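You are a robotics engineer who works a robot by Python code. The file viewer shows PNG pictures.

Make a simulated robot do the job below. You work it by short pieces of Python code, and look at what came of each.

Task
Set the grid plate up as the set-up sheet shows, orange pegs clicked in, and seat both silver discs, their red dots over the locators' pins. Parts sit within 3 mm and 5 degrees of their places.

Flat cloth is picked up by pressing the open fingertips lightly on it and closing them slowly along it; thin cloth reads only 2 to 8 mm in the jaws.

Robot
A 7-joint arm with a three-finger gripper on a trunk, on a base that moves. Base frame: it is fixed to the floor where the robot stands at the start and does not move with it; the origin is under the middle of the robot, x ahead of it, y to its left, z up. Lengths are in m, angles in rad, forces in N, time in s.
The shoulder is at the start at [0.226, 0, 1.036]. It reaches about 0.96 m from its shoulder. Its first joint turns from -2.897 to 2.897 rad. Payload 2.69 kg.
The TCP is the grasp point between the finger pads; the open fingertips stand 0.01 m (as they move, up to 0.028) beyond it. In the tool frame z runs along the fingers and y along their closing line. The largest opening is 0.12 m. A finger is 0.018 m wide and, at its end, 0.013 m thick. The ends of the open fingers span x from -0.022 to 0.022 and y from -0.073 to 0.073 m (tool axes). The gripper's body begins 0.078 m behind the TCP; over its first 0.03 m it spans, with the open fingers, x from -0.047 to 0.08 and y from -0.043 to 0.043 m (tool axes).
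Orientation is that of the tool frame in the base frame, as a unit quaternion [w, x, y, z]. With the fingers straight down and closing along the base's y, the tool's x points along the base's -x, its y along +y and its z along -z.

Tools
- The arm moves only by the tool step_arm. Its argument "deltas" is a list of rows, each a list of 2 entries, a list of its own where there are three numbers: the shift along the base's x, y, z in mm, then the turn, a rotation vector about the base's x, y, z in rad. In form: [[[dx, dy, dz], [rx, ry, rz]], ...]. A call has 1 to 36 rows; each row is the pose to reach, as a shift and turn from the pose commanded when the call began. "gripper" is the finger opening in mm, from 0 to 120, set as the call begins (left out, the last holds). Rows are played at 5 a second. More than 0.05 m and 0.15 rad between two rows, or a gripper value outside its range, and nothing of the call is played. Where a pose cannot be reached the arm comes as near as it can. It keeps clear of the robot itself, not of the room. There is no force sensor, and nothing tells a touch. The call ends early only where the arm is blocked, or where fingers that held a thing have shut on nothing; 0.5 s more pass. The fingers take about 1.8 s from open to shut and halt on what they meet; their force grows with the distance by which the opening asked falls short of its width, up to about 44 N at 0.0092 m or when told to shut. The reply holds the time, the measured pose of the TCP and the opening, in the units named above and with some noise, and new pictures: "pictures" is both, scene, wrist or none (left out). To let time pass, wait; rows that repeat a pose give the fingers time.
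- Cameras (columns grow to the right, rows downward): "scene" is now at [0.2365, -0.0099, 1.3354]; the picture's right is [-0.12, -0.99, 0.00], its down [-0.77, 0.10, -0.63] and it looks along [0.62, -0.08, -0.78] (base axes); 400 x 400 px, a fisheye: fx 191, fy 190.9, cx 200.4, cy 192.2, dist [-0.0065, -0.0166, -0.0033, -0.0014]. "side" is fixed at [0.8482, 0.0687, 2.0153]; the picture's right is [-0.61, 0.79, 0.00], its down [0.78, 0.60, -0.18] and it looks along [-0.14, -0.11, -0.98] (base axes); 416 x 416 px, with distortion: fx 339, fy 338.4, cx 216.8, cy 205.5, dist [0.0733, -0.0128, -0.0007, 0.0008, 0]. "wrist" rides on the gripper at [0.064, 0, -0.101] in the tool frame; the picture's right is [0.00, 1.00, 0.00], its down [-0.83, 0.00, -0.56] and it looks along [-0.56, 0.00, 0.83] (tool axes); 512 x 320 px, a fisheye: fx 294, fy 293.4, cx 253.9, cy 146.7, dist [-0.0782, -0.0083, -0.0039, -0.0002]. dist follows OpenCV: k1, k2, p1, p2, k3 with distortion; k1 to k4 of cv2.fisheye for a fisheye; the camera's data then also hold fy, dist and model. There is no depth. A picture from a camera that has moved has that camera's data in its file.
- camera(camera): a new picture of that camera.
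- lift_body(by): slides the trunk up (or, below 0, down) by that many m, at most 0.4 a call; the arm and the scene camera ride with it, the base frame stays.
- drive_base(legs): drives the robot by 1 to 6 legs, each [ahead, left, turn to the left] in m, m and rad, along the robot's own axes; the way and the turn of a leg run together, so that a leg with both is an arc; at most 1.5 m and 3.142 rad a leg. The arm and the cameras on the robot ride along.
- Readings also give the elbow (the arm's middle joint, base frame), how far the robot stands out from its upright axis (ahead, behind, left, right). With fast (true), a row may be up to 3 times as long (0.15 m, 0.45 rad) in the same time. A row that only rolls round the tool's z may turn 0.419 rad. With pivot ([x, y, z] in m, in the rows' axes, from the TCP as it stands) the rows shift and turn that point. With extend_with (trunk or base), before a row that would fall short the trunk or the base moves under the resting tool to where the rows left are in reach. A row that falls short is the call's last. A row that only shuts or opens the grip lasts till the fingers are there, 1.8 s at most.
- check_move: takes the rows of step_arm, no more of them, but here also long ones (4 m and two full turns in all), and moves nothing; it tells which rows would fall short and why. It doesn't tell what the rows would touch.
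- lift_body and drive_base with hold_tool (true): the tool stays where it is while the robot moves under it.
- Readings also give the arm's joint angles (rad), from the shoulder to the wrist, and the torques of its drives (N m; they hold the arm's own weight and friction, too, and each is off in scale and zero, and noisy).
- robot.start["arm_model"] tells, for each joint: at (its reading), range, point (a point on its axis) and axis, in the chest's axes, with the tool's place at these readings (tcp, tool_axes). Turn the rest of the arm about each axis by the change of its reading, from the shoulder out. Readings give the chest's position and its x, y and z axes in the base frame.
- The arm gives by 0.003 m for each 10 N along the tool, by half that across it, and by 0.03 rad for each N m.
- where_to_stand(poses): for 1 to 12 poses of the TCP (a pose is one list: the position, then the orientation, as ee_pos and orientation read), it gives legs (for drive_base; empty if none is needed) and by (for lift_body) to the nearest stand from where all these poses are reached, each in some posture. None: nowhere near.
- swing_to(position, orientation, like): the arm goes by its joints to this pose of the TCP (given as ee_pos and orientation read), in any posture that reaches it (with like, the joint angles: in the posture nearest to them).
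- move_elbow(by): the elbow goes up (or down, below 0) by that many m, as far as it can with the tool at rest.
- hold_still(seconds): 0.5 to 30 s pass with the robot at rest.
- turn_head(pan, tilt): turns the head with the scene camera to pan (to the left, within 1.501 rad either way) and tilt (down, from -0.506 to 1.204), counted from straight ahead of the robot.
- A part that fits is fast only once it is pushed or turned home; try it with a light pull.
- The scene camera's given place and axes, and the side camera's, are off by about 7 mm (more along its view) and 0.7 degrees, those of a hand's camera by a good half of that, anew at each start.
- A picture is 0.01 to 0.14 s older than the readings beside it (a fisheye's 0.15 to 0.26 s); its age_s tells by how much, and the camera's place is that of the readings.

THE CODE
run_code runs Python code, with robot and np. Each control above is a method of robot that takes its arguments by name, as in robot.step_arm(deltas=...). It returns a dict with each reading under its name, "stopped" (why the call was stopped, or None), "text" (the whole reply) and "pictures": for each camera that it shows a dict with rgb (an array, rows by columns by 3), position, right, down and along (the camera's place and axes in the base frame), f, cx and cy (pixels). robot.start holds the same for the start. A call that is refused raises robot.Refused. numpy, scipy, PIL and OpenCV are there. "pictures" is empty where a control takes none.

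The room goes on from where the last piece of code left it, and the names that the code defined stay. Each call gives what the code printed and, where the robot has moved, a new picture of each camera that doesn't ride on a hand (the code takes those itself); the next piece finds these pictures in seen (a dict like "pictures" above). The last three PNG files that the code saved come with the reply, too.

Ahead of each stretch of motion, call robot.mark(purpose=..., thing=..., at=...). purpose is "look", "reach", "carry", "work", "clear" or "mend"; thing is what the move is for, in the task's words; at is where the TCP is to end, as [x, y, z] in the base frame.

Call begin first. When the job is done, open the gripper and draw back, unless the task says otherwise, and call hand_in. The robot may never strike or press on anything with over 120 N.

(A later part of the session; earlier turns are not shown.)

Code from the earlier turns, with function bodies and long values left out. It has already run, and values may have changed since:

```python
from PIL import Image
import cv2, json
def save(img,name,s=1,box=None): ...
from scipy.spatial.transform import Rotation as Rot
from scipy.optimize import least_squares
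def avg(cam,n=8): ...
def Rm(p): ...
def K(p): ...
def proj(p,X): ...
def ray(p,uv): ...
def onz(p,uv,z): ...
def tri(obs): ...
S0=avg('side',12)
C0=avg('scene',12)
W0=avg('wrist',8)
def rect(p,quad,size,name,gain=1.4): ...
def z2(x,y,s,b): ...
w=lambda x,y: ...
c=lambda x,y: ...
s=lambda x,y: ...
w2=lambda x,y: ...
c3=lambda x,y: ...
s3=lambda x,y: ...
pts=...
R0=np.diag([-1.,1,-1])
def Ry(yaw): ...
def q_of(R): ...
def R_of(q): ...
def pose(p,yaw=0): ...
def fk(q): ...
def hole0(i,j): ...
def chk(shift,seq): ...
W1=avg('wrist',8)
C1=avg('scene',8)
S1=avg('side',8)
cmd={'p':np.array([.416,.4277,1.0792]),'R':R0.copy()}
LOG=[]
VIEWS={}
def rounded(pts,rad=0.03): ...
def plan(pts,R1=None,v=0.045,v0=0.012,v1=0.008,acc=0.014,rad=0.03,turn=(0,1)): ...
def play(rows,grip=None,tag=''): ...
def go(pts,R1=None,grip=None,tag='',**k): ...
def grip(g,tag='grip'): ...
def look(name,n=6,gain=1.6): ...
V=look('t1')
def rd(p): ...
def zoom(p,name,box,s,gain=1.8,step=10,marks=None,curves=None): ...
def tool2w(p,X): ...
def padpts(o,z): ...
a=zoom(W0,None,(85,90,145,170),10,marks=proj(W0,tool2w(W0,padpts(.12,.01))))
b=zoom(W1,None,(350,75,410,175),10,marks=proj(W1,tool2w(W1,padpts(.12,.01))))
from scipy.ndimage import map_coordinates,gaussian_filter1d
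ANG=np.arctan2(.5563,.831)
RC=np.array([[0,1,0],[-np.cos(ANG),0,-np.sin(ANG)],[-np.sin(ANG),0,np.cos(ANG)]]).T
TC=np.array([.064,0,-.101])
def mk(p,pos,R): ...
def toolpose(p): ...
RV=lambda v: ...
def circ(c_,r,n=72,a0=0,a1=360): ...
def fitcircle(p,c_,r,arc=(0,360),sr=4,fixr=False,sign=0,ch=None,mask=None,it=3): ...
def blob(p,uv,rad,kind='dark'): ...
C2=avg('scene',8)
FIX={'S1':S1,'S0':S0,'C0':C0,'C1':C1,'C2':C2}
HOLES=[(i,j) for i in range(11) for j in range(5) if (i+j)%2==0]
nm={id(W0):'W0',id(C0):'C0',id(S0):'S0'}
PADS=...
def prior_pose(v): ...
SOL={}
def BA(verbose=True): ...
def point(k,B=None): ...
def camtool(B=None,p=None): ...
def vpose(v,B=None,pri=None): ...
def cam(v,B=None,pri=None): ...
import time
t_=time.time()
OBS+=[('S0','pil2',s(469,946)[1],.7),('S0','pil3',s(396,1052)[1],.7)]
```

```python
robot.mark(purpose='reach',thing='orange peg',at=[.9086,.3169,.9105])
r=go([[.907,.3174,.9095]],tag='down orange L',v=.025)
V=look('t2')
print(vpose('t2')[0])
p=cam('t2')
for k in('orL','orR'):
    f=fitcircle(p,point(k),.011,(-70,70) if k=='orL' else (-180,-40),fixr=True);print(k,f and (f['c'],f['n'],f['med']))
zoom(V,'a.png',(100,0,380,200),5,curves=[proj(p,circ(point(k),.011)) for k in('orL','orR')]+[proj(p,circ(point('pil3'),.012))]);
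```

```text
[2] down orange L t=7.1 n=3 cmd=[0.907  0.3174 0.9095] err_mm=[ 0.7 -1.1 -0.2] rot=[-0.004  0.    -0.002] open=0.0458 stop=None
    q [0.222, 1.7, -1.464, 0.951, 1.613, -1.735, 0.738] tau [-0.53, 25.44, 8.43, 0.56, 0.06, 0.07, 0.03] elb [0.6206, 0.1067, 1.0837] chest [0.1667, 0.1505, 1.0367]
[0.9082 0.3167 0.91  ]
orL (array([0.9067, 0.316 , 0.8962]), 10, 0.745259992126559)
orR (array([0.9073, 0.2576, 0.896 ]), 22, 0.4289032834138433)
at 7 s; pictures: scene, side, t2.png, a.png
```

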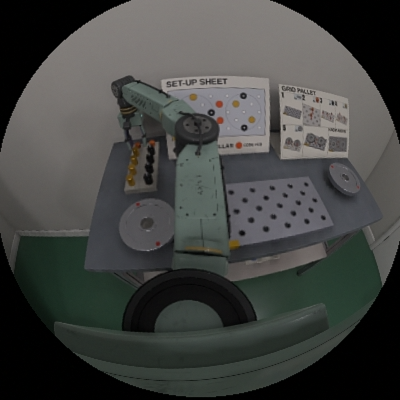

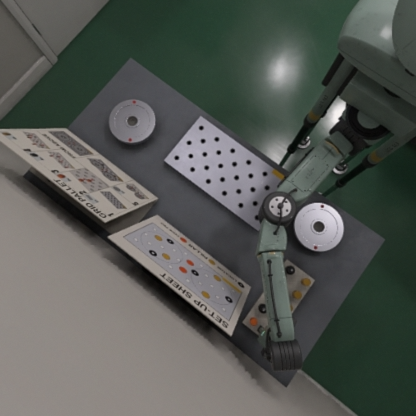

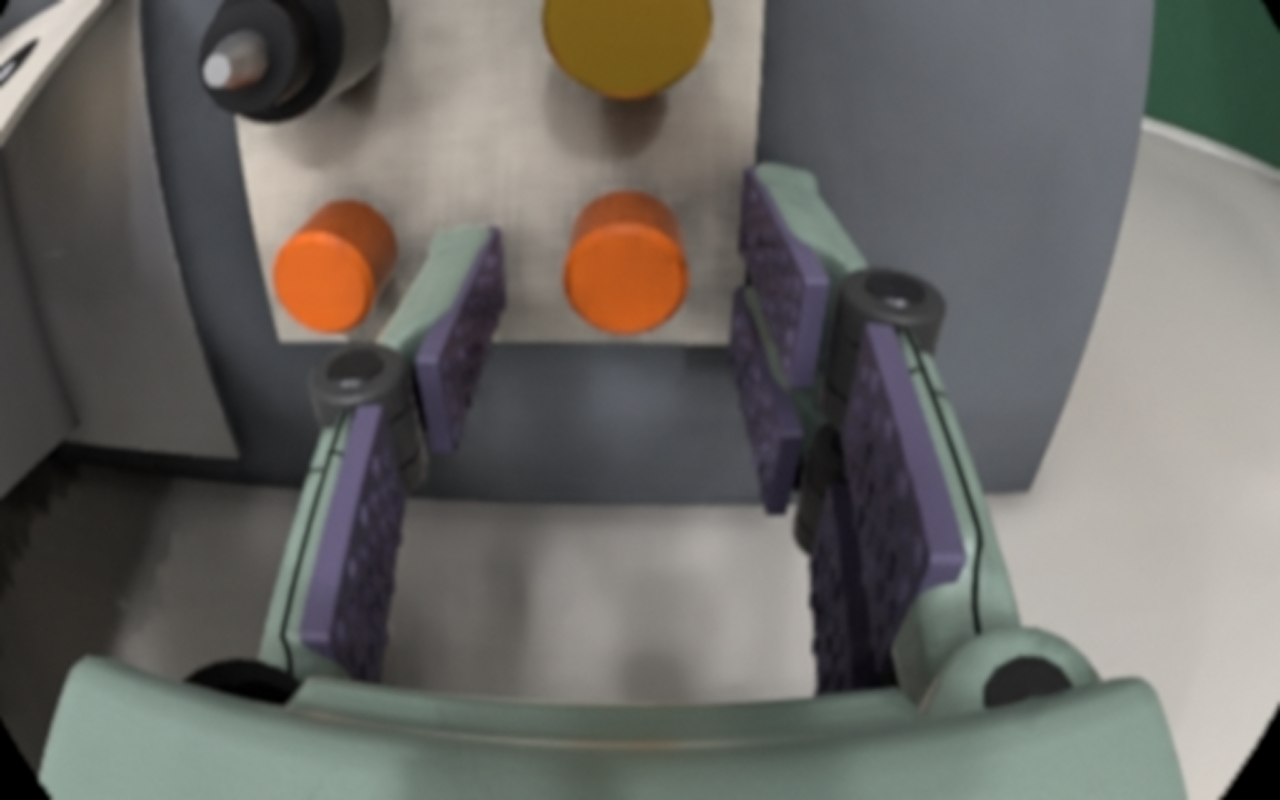

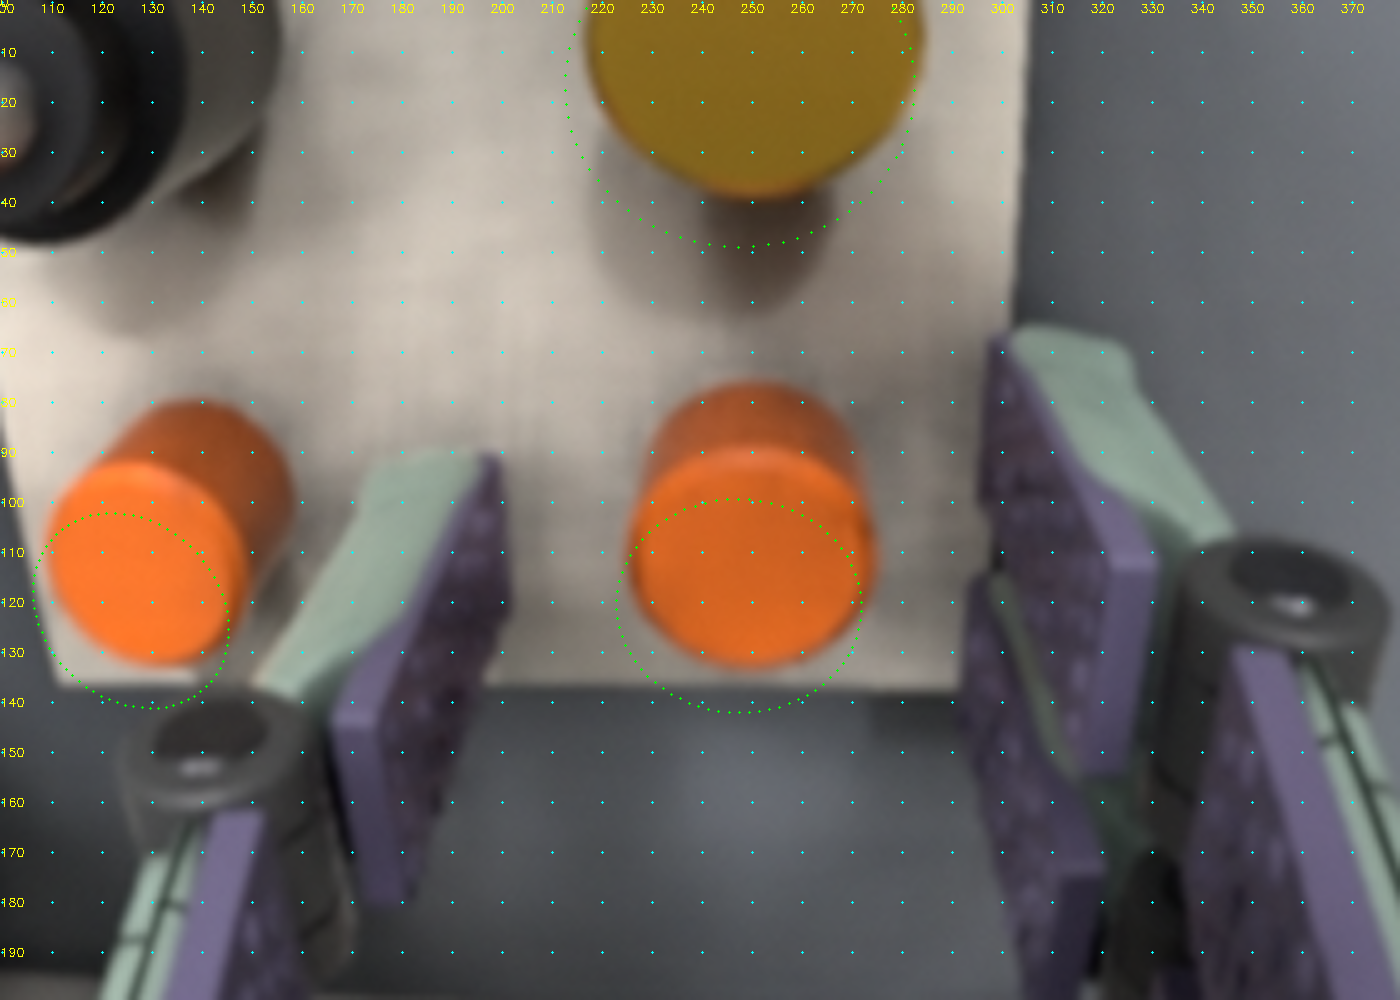

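```python
Vold=VIEWS['t2']
V=look('t2b');print(V['age_s'],toolpose(V)[0],toolpose(Vold)[0],np.abs(V['rgb']-Vold['rgb']).mean())
for v in('t2','t2b'):
    p=cam(v)
    for k,r_,arc in(('orL',.011,(-70,70)),('orR',.011,(-160,0)),('pil3',.012,(-80,80))):
        f=fitcircle(p,point(k)+[-.004,0.001,0],r_,arc,fixr=False,sr=6);print(v,k,f and (f['c']-point(k),f['r'],f['n'],f['med']))
for L in LOG:
    r=L['r'];t,R,_=fk(r['joint angles']);print(t+r['chest position'],r['ee_pos'],Rot.from_matrix(R@R0.T).as_rotvec())
```

```text
0.226 [0.9087 0.3172 0.9107] [0.9087 0.3172 0.9107] 0.95431113
t2 orL (array([-0.0052,  0.0012,  0.    ]), np.float64(0.01121260195848367), 72, 0.10409315091260835)
t2 orR (array([-0.003 ,  0.0007,  0.    ]), np.float64(0.011228769505690038), 27, 0.4668649753094558)
t2 pil3 (array([-0.0033,  0.001 ,  0.    ]), np.float64(0.011471168387556758), 70, 0.1556341963017498)
t2b orL (array([-0.0052,  0.0011,  0.    ]), np.float64(0.011203638973742889), 72, 0.11535992059416972)
t2b orR (array([-0.0029,  0.0007,  0.    ]), np.float64(0.011164970788978405), 28, 0.38310524405966895)
t2b pil3 (array([-0.0033,  0.001 ,  0.    ]), np.float64(0.011472853678877494), 71, 0.11418603714148887)
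[0.701  0.3468 1.0018] [0.7016, 0.3473, 1.002] [-0.0029  0.0071  0.0008]
[0.9109 0.3168 0.9619] [0.9118, 0.315, 0.9612] [-0.0032  0.0049  0.0022]
[0.9081 0.3186 0.9108] [0.9077, 0.3163, 0.9093] [-0.0032  0.0007  0.0011]
at 7 s; pictures: t2b.png
```

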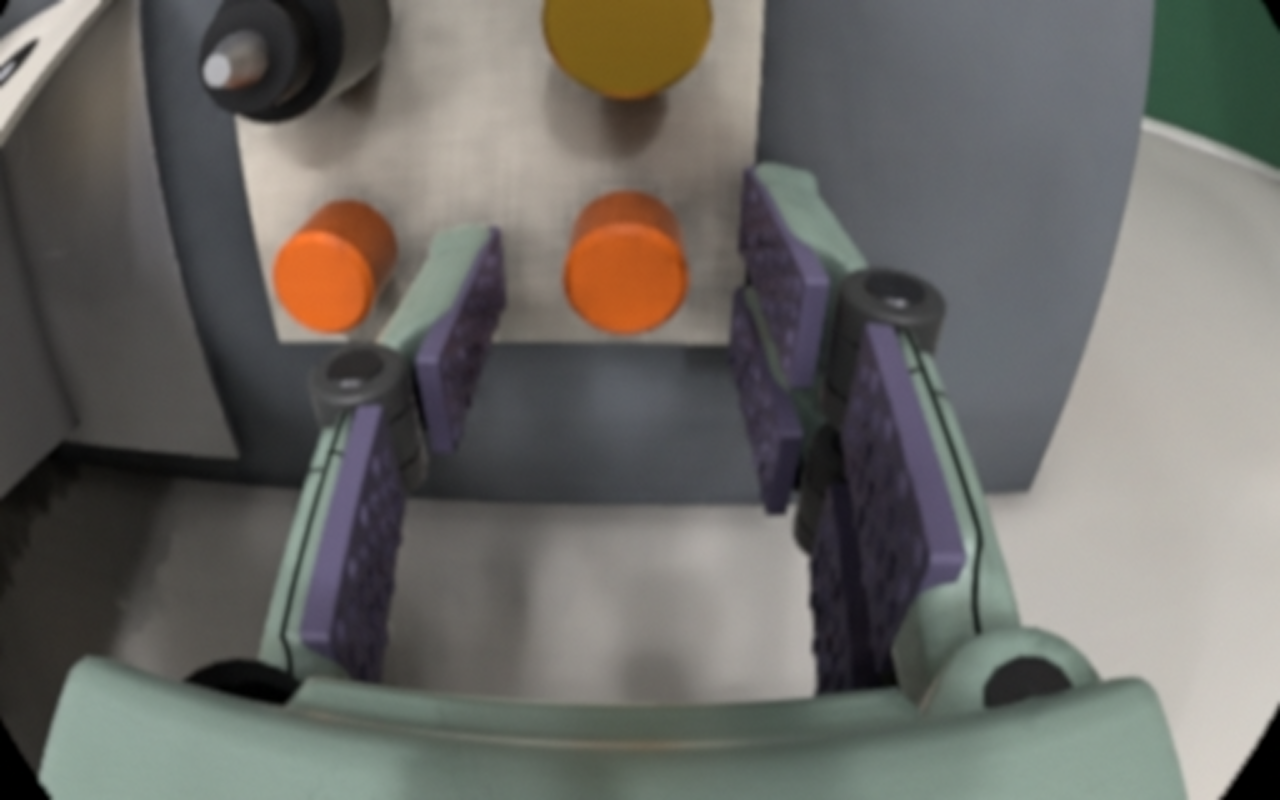

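```python
def still(sec=.5):
    r=robot.hold_still(seconds=sec);LOG.append(dict(r=r,p=cmd['p'].copy(),R=cmd['R'].copy(),tag='still'));print('still',r['time_s'],r['ee_pos'],r['opening'],r['joint torques']);return r
still()
V=look('t2');del VIEWS['t2b']
p=cam('t2');print(vpose('t2')[0])
for k,r_,arc in(('orL',.011,(-70,70)),('orR',.011,(-160,0)),('pil3',.012,(-80,80))):
    f=fitcircle(p,point(k)+[-.003,0.001,0],r_,arc,fixr=False,sr=7);print(k,f and (f['c']-point(k),f['r'],f['n'],f['med']))
zoom(V,'a.png',(100,0,380,200),5,curves=[proj(p,circ(point(k),.011)) for k in('orL','orR')]+[proj(p,circ(point('pil3'),.012))]);
```

```text
still 7.6 [0.9076, 0.3164, 0.9096] 0.0458 [-1.17, 25.88, 8.18, 0.96, 0.07, -0.03, 0.02]
[0.9081 0.3169 0.9103]
orL (array([-0.003 ,  0.0008,  0.    ]), np.float64(0.011714189505602357), 72, 0.010747276283143141)
orR (array([-0.0009, -0.0016,  0.    ]), np.float64(0.011644838835408636), 30, 0.4387724506393015)
pil3 (array([-0.0029,  0.0006,  0.    ]), np.float64(0.012001364970990028), 70, 0.10226826723274864)
at 8 s; pictures: scene, side, t2.png, a.png
```

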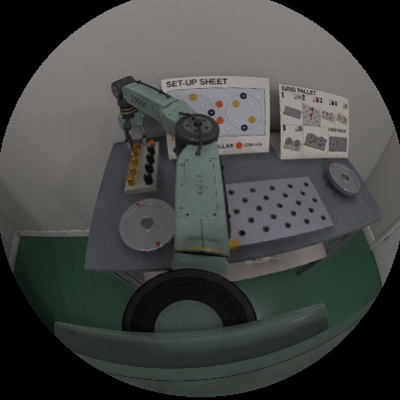

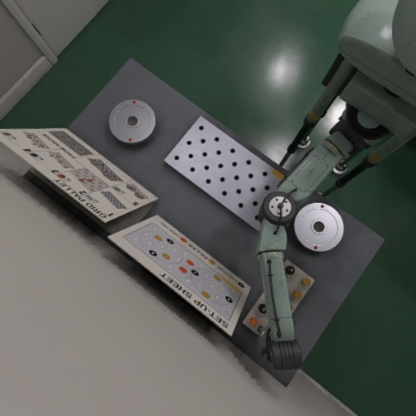

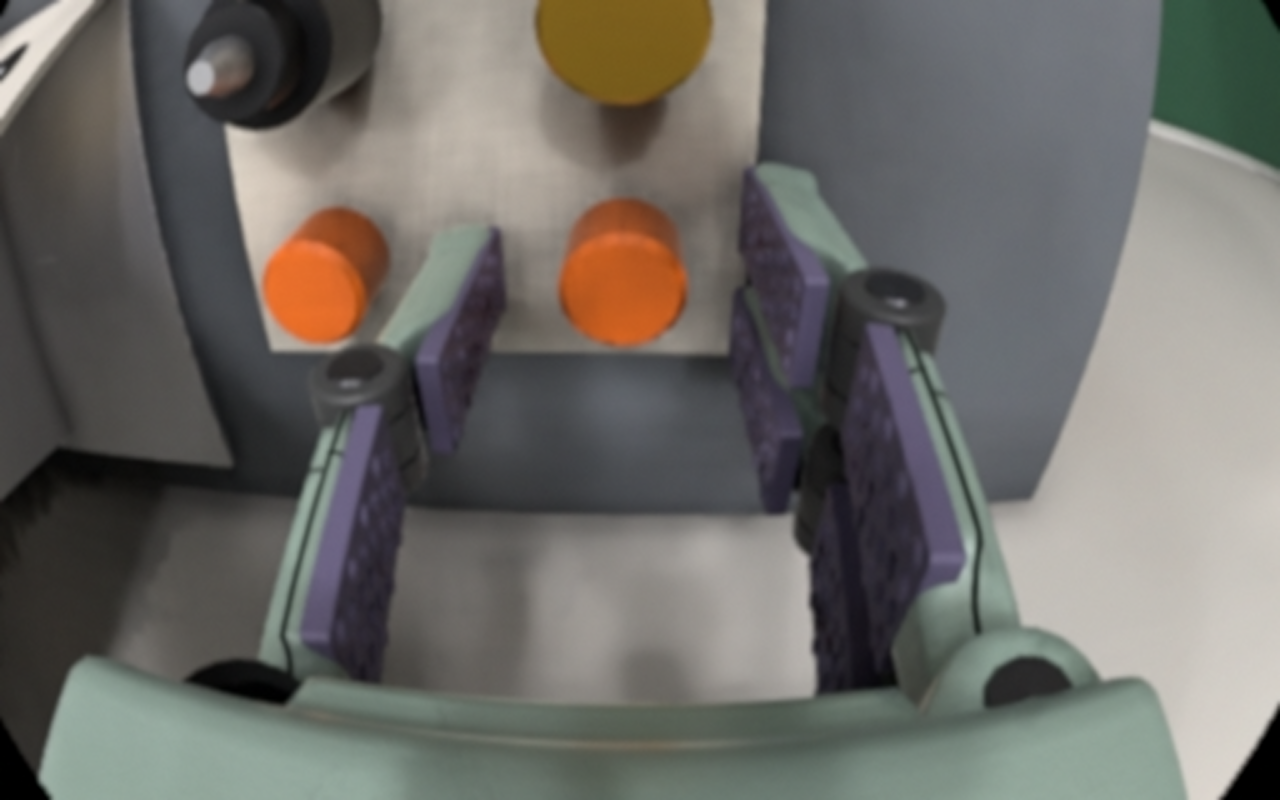

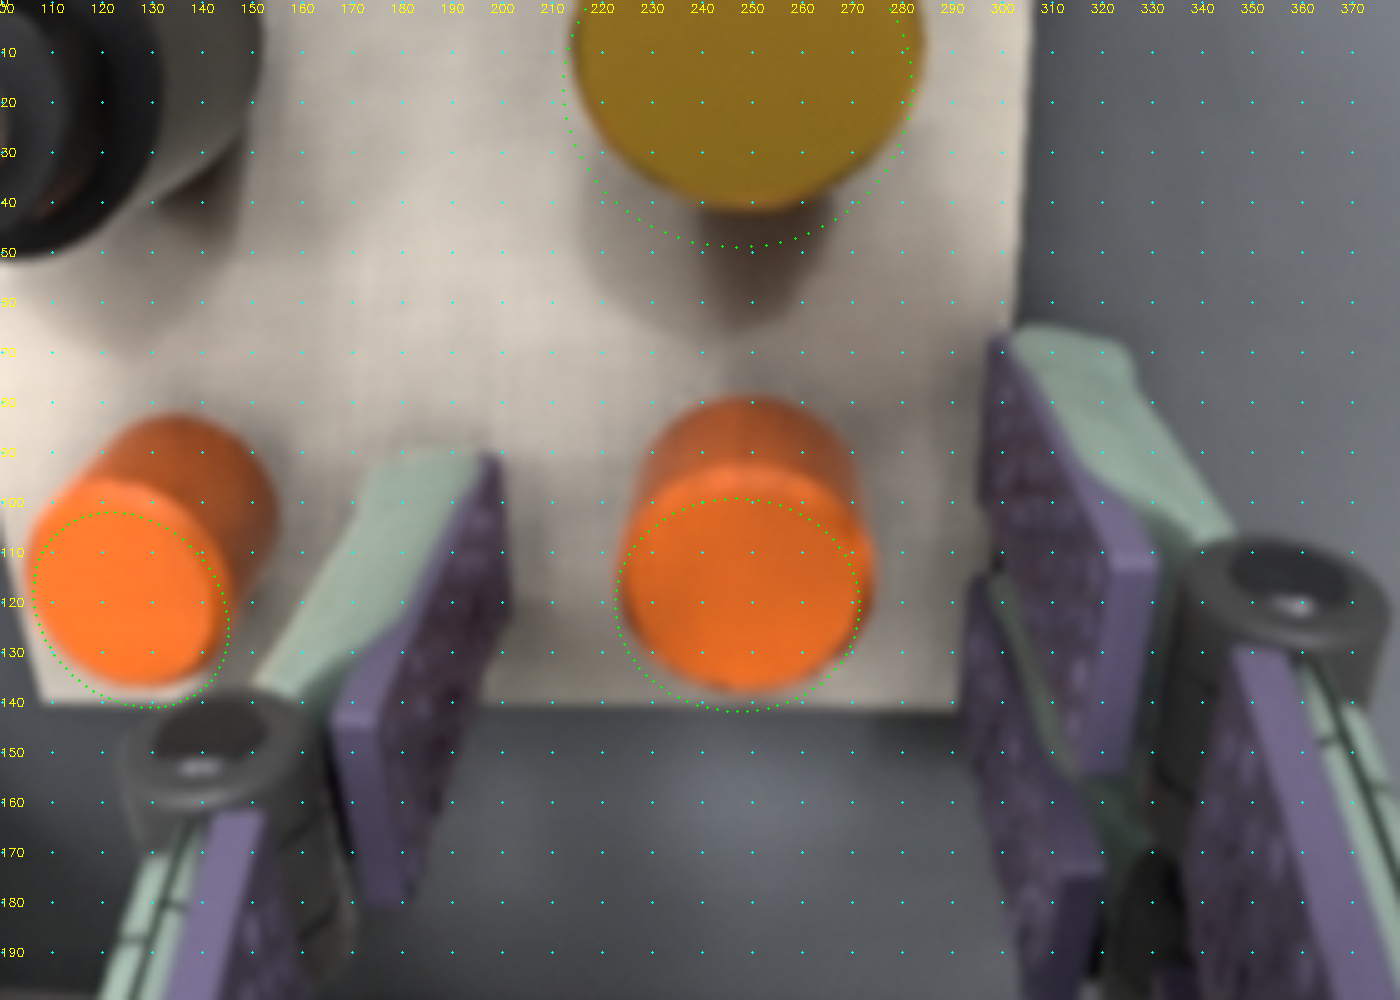

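```python
STALE={'t0','t1','W1'}
def BA(verbose=True,show=None):
    vs=[v for v in VIEWS if any(o[0]==v for o in OBS)];ks=sorted({o[1] for o in OBS if isinstance(o[1],str)})
    blocks={'wm':np.zeros(6),'S':np.zeros(6),'C':np.zeros(6),'C0':np.zeros(6),'C1':np.zeros(6),'plate':np.array([562.5,-103,873,0,35]),'tip':np.array([10,28.])}
    for v in vs: blocks['v'+v]=np.zeros(6)
    allv={**VIEWS,**FIX}
    for k in ks: blocks['p'+k]=SOL['p'+k] if 'p'+k in SOL else tri([(cam(o[0]),o[2]) for o in OBS if o[1]==k])[0]*1e3
    for k in blocks:
        if k in SOL: blocks[k]=SOL[k]
    idx={};n=0
    for k,b in blocks.items(): idx[k]=slice(n,n+len(b));n+=len(b)
    pri={v:prior_pose(v) for v in vs};by={v:[o for o in OBS if o[0]==v] for v in allv}
    def res(x,info=False):
        B={k:x[i] for k,i in idx.items()};out=[];inf={}
        for v,os in by.items():
            if not os: continue
            e=proj(cam(v,B,pri.get(v)),[point(o[1],B) for o in os])-np.array([o[2] for o in os]);inf[v]=(os,e)
            out.append((e/np.array([o[3] for o in os])[:,None]).ravel())
        ct=camtool(B)
        for o,k,uv in PADS: out.append(((proj(ct,padpts(o,B['tip'][k]/1e3))-uv)/.7).ravel())
        out+=[B['wm']/[3,3,3,5,5,5],B['S']/[7,7,12,10,10,10],B['C']/[8,8,8,10,10,10],B['C0']/[.7,.7,.7,1,1,2],B['C1']/[2,3,.7,1,1,2],[(B['tip'][0]-10)/.7,(B['plate'][4]-35)/.03]]
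        for v in vs: out.append(B['v'+v]/([5,5,5,4,4,4] if v in STALE else [.6,.6,.6,1.7,1.7,1.7]))
        return inf if info else np.concatenate(out)
    so=least_squares(res,np.concatenate(list(blocks.values())),loss='soft_l1',f_scale=2,max_nfev=15)
    SOL.update({k:so.x[i] for k,i in idx.items()})
    for k in idx:
        if verbose or k in('wm','plate','tip') or (show and k in show): print(k,np.round(SOL[k],1))
    for v,(os,e) in res(so.x,True).items():
        bad=[(o[1],np.round(x,1)) for o,x in zip(os,e) if np.abs(x).max()>2.5*o[3]]
        if verbose or bad or (show and 'v'+v in show): print(v,len(os),'rms',round(float(np.sqrt((e**2).mean())),2),bad)
for k,r_,arc in(('orL',.0117,(-70,70)),('orR',.0117,(-150,0)),('pil3',.012,(-80,80))):
    f=fitcircle(p,point(k)+[-.003,0.0005,0],r_,arc,fixr=False,sr=3);print(k,f['c'],f['r'],f['n']);OBS.append(('t2',k,f['uv'],.4))
OBS+=[('t2','trayFR',np.array([108.3,140.3]),.6),('t2','tabFL',z2(1032,499,2.5,(0,0)),1)]
BA()
def intool(v,X): t,R=vpose(v);return (np.array(X)-t)@R
print(vpose('t2')[0],intool('t2',point('orL')))
```

```text
orL [0.9056 0.3177 0.8962] 0.011727178041053391 72
orR [0.9059 0.2572 0.896 ] 0.011317063525809799 64
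pil3 [0.8562 0.3179 0.9103] 0.012008680336236977 70
wm [-0.3  2.4 -0.3 -2.1 -3.9 -7.9]
S [-1.1 -1.2  2.2 -1.1  3.6 -1.9]
C [-3.  -5.4 -6.7 11.7 -3.7  1.2]
C0 [-0.1 -0.   0.   0.1 -0.1  0.2]
C1 [ 0.4 -0.5 -0.1  0.   0.  -0.1]
plate [ 556.4 -101.7  876.5   -1.6   35. ]
tip [10.  27.9]
vt0 [-1.3 -0.1 -1.4 -0.7  0.1  1.3]
vt1 [-3.4  0.7  0.5 -2.   0.9 -1.9]
vW0 [ 0.1  0.1  0.1  0.1 -0.2  0.3]
vW1 [-0.7  0.3 -0.2  0.2 -0.4 -0.2]
vt2 [-0.  -0.1 -0.1  0.4 -0.1  0.2]
pdotLf [597.7 280.3 903.7]
pdotLn [471.  221.4 903.4]
pdotRf [ 678.4 -435.1  904.3]
pdotRn [ 562.  -513.   904.1]
porL [905.6 317.5 896.1]
porR [905.5 257.6 896.7]
ppil0 [706.3 318.  909.3]
ppil1 [756.2 317.8 909.3]
ppil2 [806.1 317.8 910.2]
ppil3 [856.1 317.8 910.7]
pplFL [660.9 103.4 875.3]
pplFR [ 660.5 -304.9  877.2]
pplNR [ 451.2 -304.4  877.6]
psh2BL [ 778.8 -240.9  859.1]
psh2BR [ 775.1 -656.7  865. ]
psh2TL [ 928.  -239.8 1121.5]
pshBL [824.8 193.  860.8]
pshBR [ 826.4 -207.7  861.2]
pshTR [ 952.3 -206.9 1133.3]
ptabFL [999.7 455.8 859.1]
ptabNR [ 420.4 -659.   852.1]
ptrayFL [931.6 342.9 876.7]
ptrayFR [930.5 232.6 878.5]
ptrayNL [678.7 343.6 876.7]
ptrayNR [680.8 232.  874.8]
t0 10 rms 0.13 []
t1 6 rms 0.28 []
W0 10 rms 0.13 []
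W1 4 rms 0.09 []
t2 5 rms 0.25 []
S1 28 rms 0.06 []
S0 25 rms 0.16 []
C0 33 rms 0.21 []
C1 25 rms 0.07 []
[0.9081 0.3168 0.9103] [0.0024 0.0007 0.0142]
at 8 s; pictures: none, as the robot has not moved
```

```python
Z3=np.zeros(3)
play([(cmd['p']+[-.0024,.0006,0],Z3)],tag='centre')
grip(0)
V=look('t3')
p=cam('t3');print(vpose('t3')[0])
for k,r_,arc in(('orL',.0117,(-60,60)),('orR',.0115,(-160,0)),('pil3',.012,(-80,80))):
    f=fitcircle(p,point(k),r_,arc,fixr=False,sr=4);print(k,f and (f['c']-point(k),f['r'],f['n'],f['med'],intool('t3',f['c'])))
zoom(V,'a.png',(170,40,330,180),8);
```

```text
[4] centre t=8.1 n=1 cmd=[0.9046 0.318  0.9095] err_mm=[1.2 1.3 1.7] rot=[-0.004  0.    -0.002] open=0.0458 stop=None
    q [0.229, 1.698, -1.461, 0.97, 1.613, -1.735, 0.75] tau [-1.01, 24.76, 8.4, 0.38, 0.02, 0.0, -0.05] elb [0.619, 0.1048, 1.0869] chest [0.1665, 0.1505, 1.0367]
[5] grip t=9.3 n=1 cmd=[0.9046 0.318  0.9095] err_mm=[1.3 1.3 1.5] rot=[-0.004  0.    -0.002] open=0.0224 stop=None
    q [0.229, 1.698, -1.461, 0.969, 1.613, -1.735, 0.75] tau [-0.91, 24.67, 8.42, 0.43, 0.08, 0.06, 0.04] elb [0.619, 0.1048, 1.0869] chest [0.1666, 0.1505, 1.0367]
[0.9055 0.3195 0.9105]
orL (array([0.0008, 0.0019, 0.    ]), np.float64(0.01125122817521), 65, 0.12228987034743463, array([-0.0009, -0.0001,  0.0144]))
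orR (array([ 0.0009, -0.0028,  0.    ]), np.float64(0.009436037218631989), 26, 0.6810050569849329, array([-0.0008, -0.0647,  0.0141]))
pil3 (array([0.0004, 0.0011, 0.    ]), np.float64(0.012039013488399008), 62, 0.10031470299501496, array([ 0.049 , -0.0006, -0.0002]))
at 9 s; pictures: scene, side, t3.png, a.png
```

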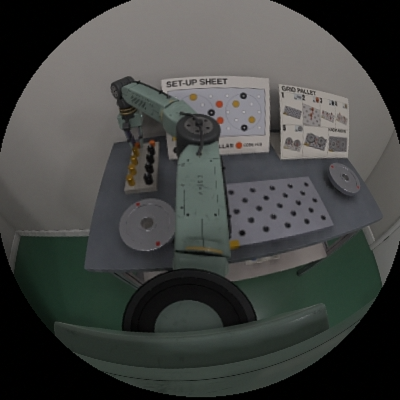

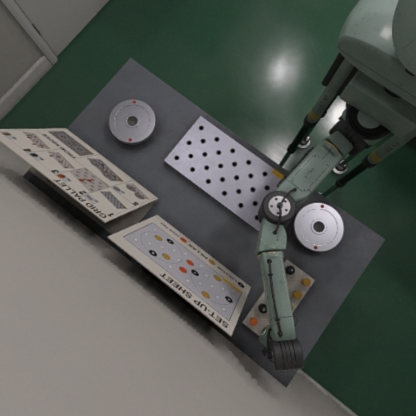

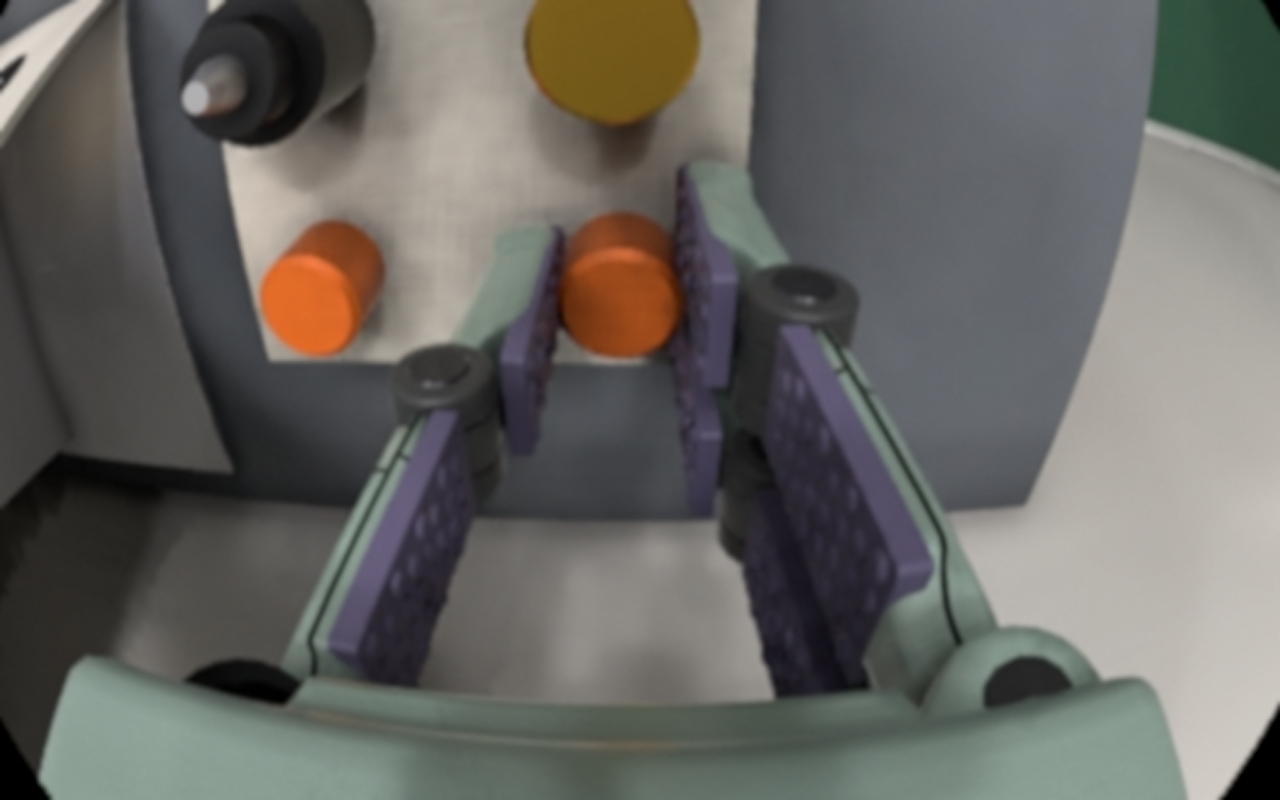

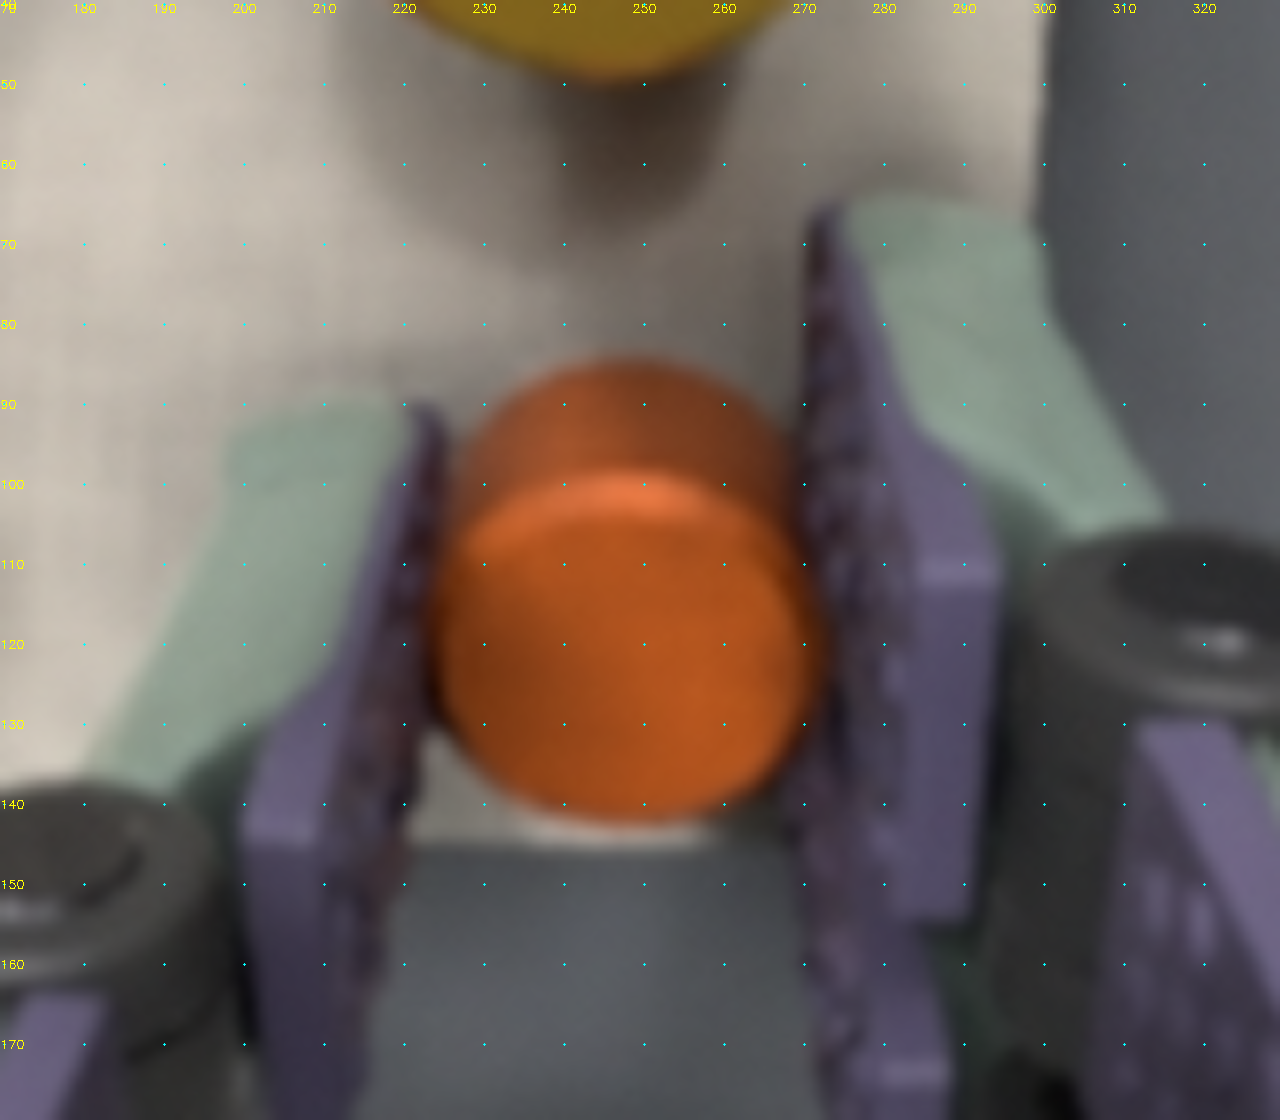

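```python
PADS.append((.0224,1,[(224.3,90),(225.5,123),(271,65),(270,99.5),(269.5,114),(268,144)])) if False else None
H=point((5,3));print(H)
robot.mark(purpose='carry',thing='orange peg',at=[float(H[0]),float(H[1]),.91])
p_=cmd['p']
go([[p_[0],p_[1],.995],[.80,.245,.995],[H[0]+.02,H[1]+.03,.985],[H[0]-.001,H[1],.951]],tag='carry orange 1',v0=.006,rad=.035)
still();V=look('h0')
p=cam('h0')
zoom(V,'a.png',(60,0,440,230),3.5,step=0,curves=[proj(p,circ(point(k),.008,36)) for k in HOLES]);
```

```text
[ 0.5914 -0.1018  0.8765]
[6] carry orange 1 t=12.9 n=16 cmd=[ 0.5904 -0.1018  0.951 ] err_mm=[ 0.9 -1.3  0.5] rot=[-0.002 -0.002 -0.002] open=0.0224 stop=None
    q [1.716, 1.785, -1.286, 2.039, 1.892, -1.719, 0.377] tau [-1.51, 15.89, 9.25, -1.7, -0.03, -0.15, 0.07] elb [0.2482, -0.2017, 1.1234] chest [0.1666, 0.1504, 1.0365]
still 13.4 [0.5914, -0.1028, 0.9517] 0.0224 [-0.82, 15.53, 9.72, -1.98, 0.13, 0.04, 0.02]
at 13 s; pictures: scene, side, h0.png, a.png
```

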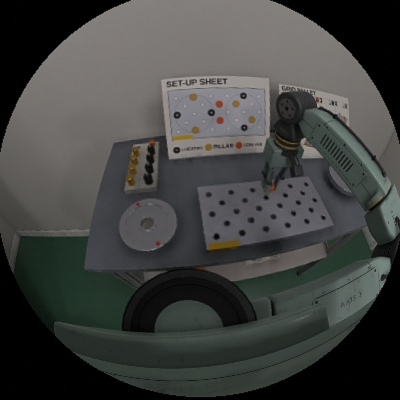

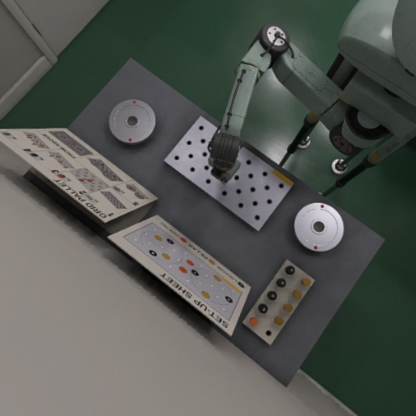

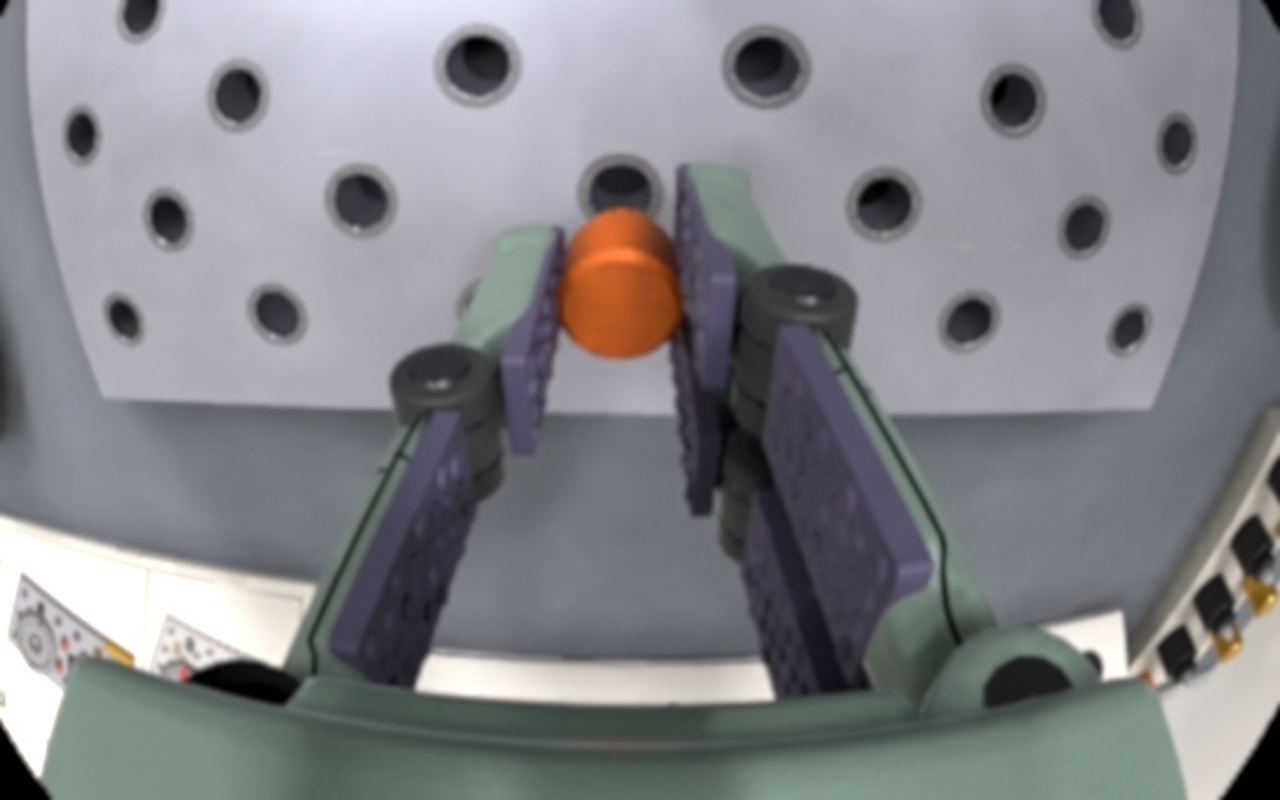

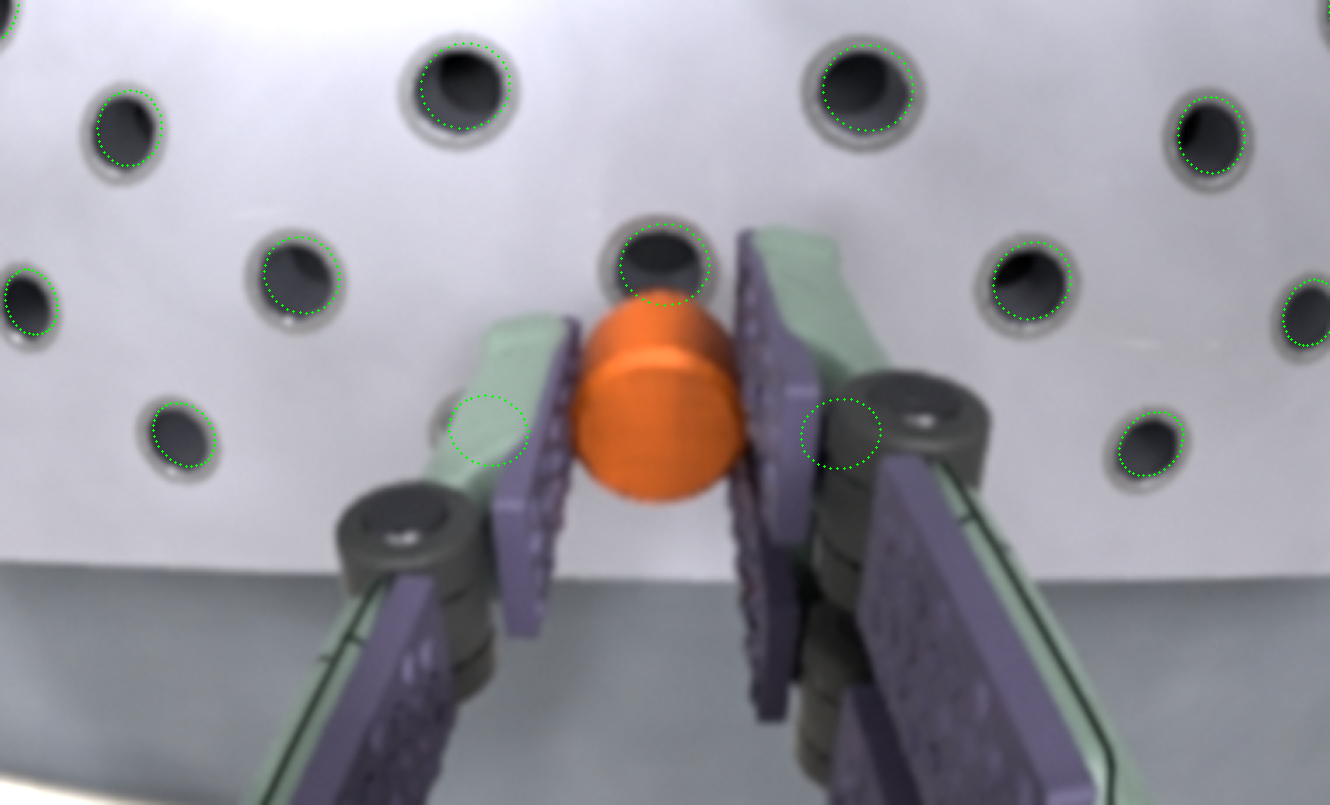

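```python
def fingermask(p):
    im=cv2.GaussianBlur(p['rgb'].astype(np.float32),(0,0),1);R_,G_,B_=im[...,0],im[...,1],im[...,2];s_=im.mean(2)+8
    m=((G_-(R_+B_)/2)/s_>.045)|((B_-G_)/s_>.19)|((R_-B_)/s_>.25)
    m=cv2.morphologyEx(m.astype(np.uint8),cv2.MORPH_OPEN,np.ones((3,3)))
    return cv2.dilate(m,np.ones((5,5)))>0
FILLED=set()
def addholes(v,skip=(),rr=.0105,minn=36):
    p=cam(v);m=fingermask(p);OBS[:]=[o for o in OBS if not(o[0]==v and isinstance(o[1],tuple))];out=[]
    for k in HOLES:
        if k in FILLED or k in skip: continue
        uv=proj(p,point(k))[0]
        if not(20<uv[0]<492 and 2<uv[1]<255) or m[int(uv[1]),int(uv[0])]: continue
        f=fitcircle(p,point(k)-[0,0,.0025],.0075,sr=5,sign=1,fixr=True,mask=m)
        if not f: continue
        f=fitcircle(p,f['c']+[0,0,.0025],rr,sr=1.6,sign=1,fixr=True,mask=m,it=1)
        if f and f['n']>=minn and f['med']<.3:
            OBS.append((v,k,f['uv'],.3 if abs(uv[0]-254)<170 else .6));out.append((k,np.round((f['c']-point(k))[:2]*1e3,1).tolist(),f['n']))
    print(out)
for k in[(4,2),(6,2),(3,3),(7,3)]:
    f=fitcircle(p,point(k)+[0,-.0007,0],.0107,sr=2,sign=1);g=fitcircle(p,point(k)-[0,0,.0025],.0075,sr=3,sign=1);print(k,f['c']-point(k),f['r'],f['n'],g['c']-point(k),g['r'],g['n'])
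addholes('h0');BA(False,['vh0'])
print('hole in tool',intool('h0',point((5,3))),vpose('h0')[0],point((5,3)),Rot.from_matrix(vpose('h0')[1]@R0.T).as_rotvec())
C3=avg('scene',10)
a=zoom(VIEWS['t3'],None,(210,55,290,150),8);b=zoom(V,None,(210,55,290,150),8);Image.fromarray(np.hstack([a,b])).save('a.png')
zoom(C3,'b.png',(245,160,305,215),16);zoom(C3,'c.png',(110,130,200,260),8);
```

```text
(4, 2) [ 0.0012 -0.0008  0.    ] 0.011137737228454956 72 [ 0.0016 -0.0003 -0.0025] 0.00793943019987933 71
(6, 2) [ 0.0011 -0.0013  0.    ] 0.011156118521496589 72 [ 0.0014 -0.0019 -0.0025] 0.008036697368978734 72
(3, 3) [ 0.0015 -0.0007  0.    ] 0.011195005871836151 72 [ 0.0023  0.0003 -0.0025] 0.007891802608484629 72
(7, 3) [ 0.0013 -0.0016  0.    ] 0.011153808176016678 72 [ 0.0022 -0.0026 -0.0025] 0.00803577108484311 71
[((0, 4), [2.7, 1.6], 39)]
wm [-0.3  2.6 -0.3 -0.  -4.8 -8.9]
plate [ 557.4 -101.9  877.6   -0.8   35. ]
tip [10.  27.8]
vh0 [-0.4  0.  -0.2 -0.3  0.3  0.5]
h0 1 rms 0.25 []
hole in tool [-0.0019  0.0003  0.0735] [ 0.5906 -0.1019  0.9511] [ 0.5924 -0.102   0.8776] [-0.0049  0.0013  0.0015]
at 13 s; pictures: a.png, b.png, c.png
```

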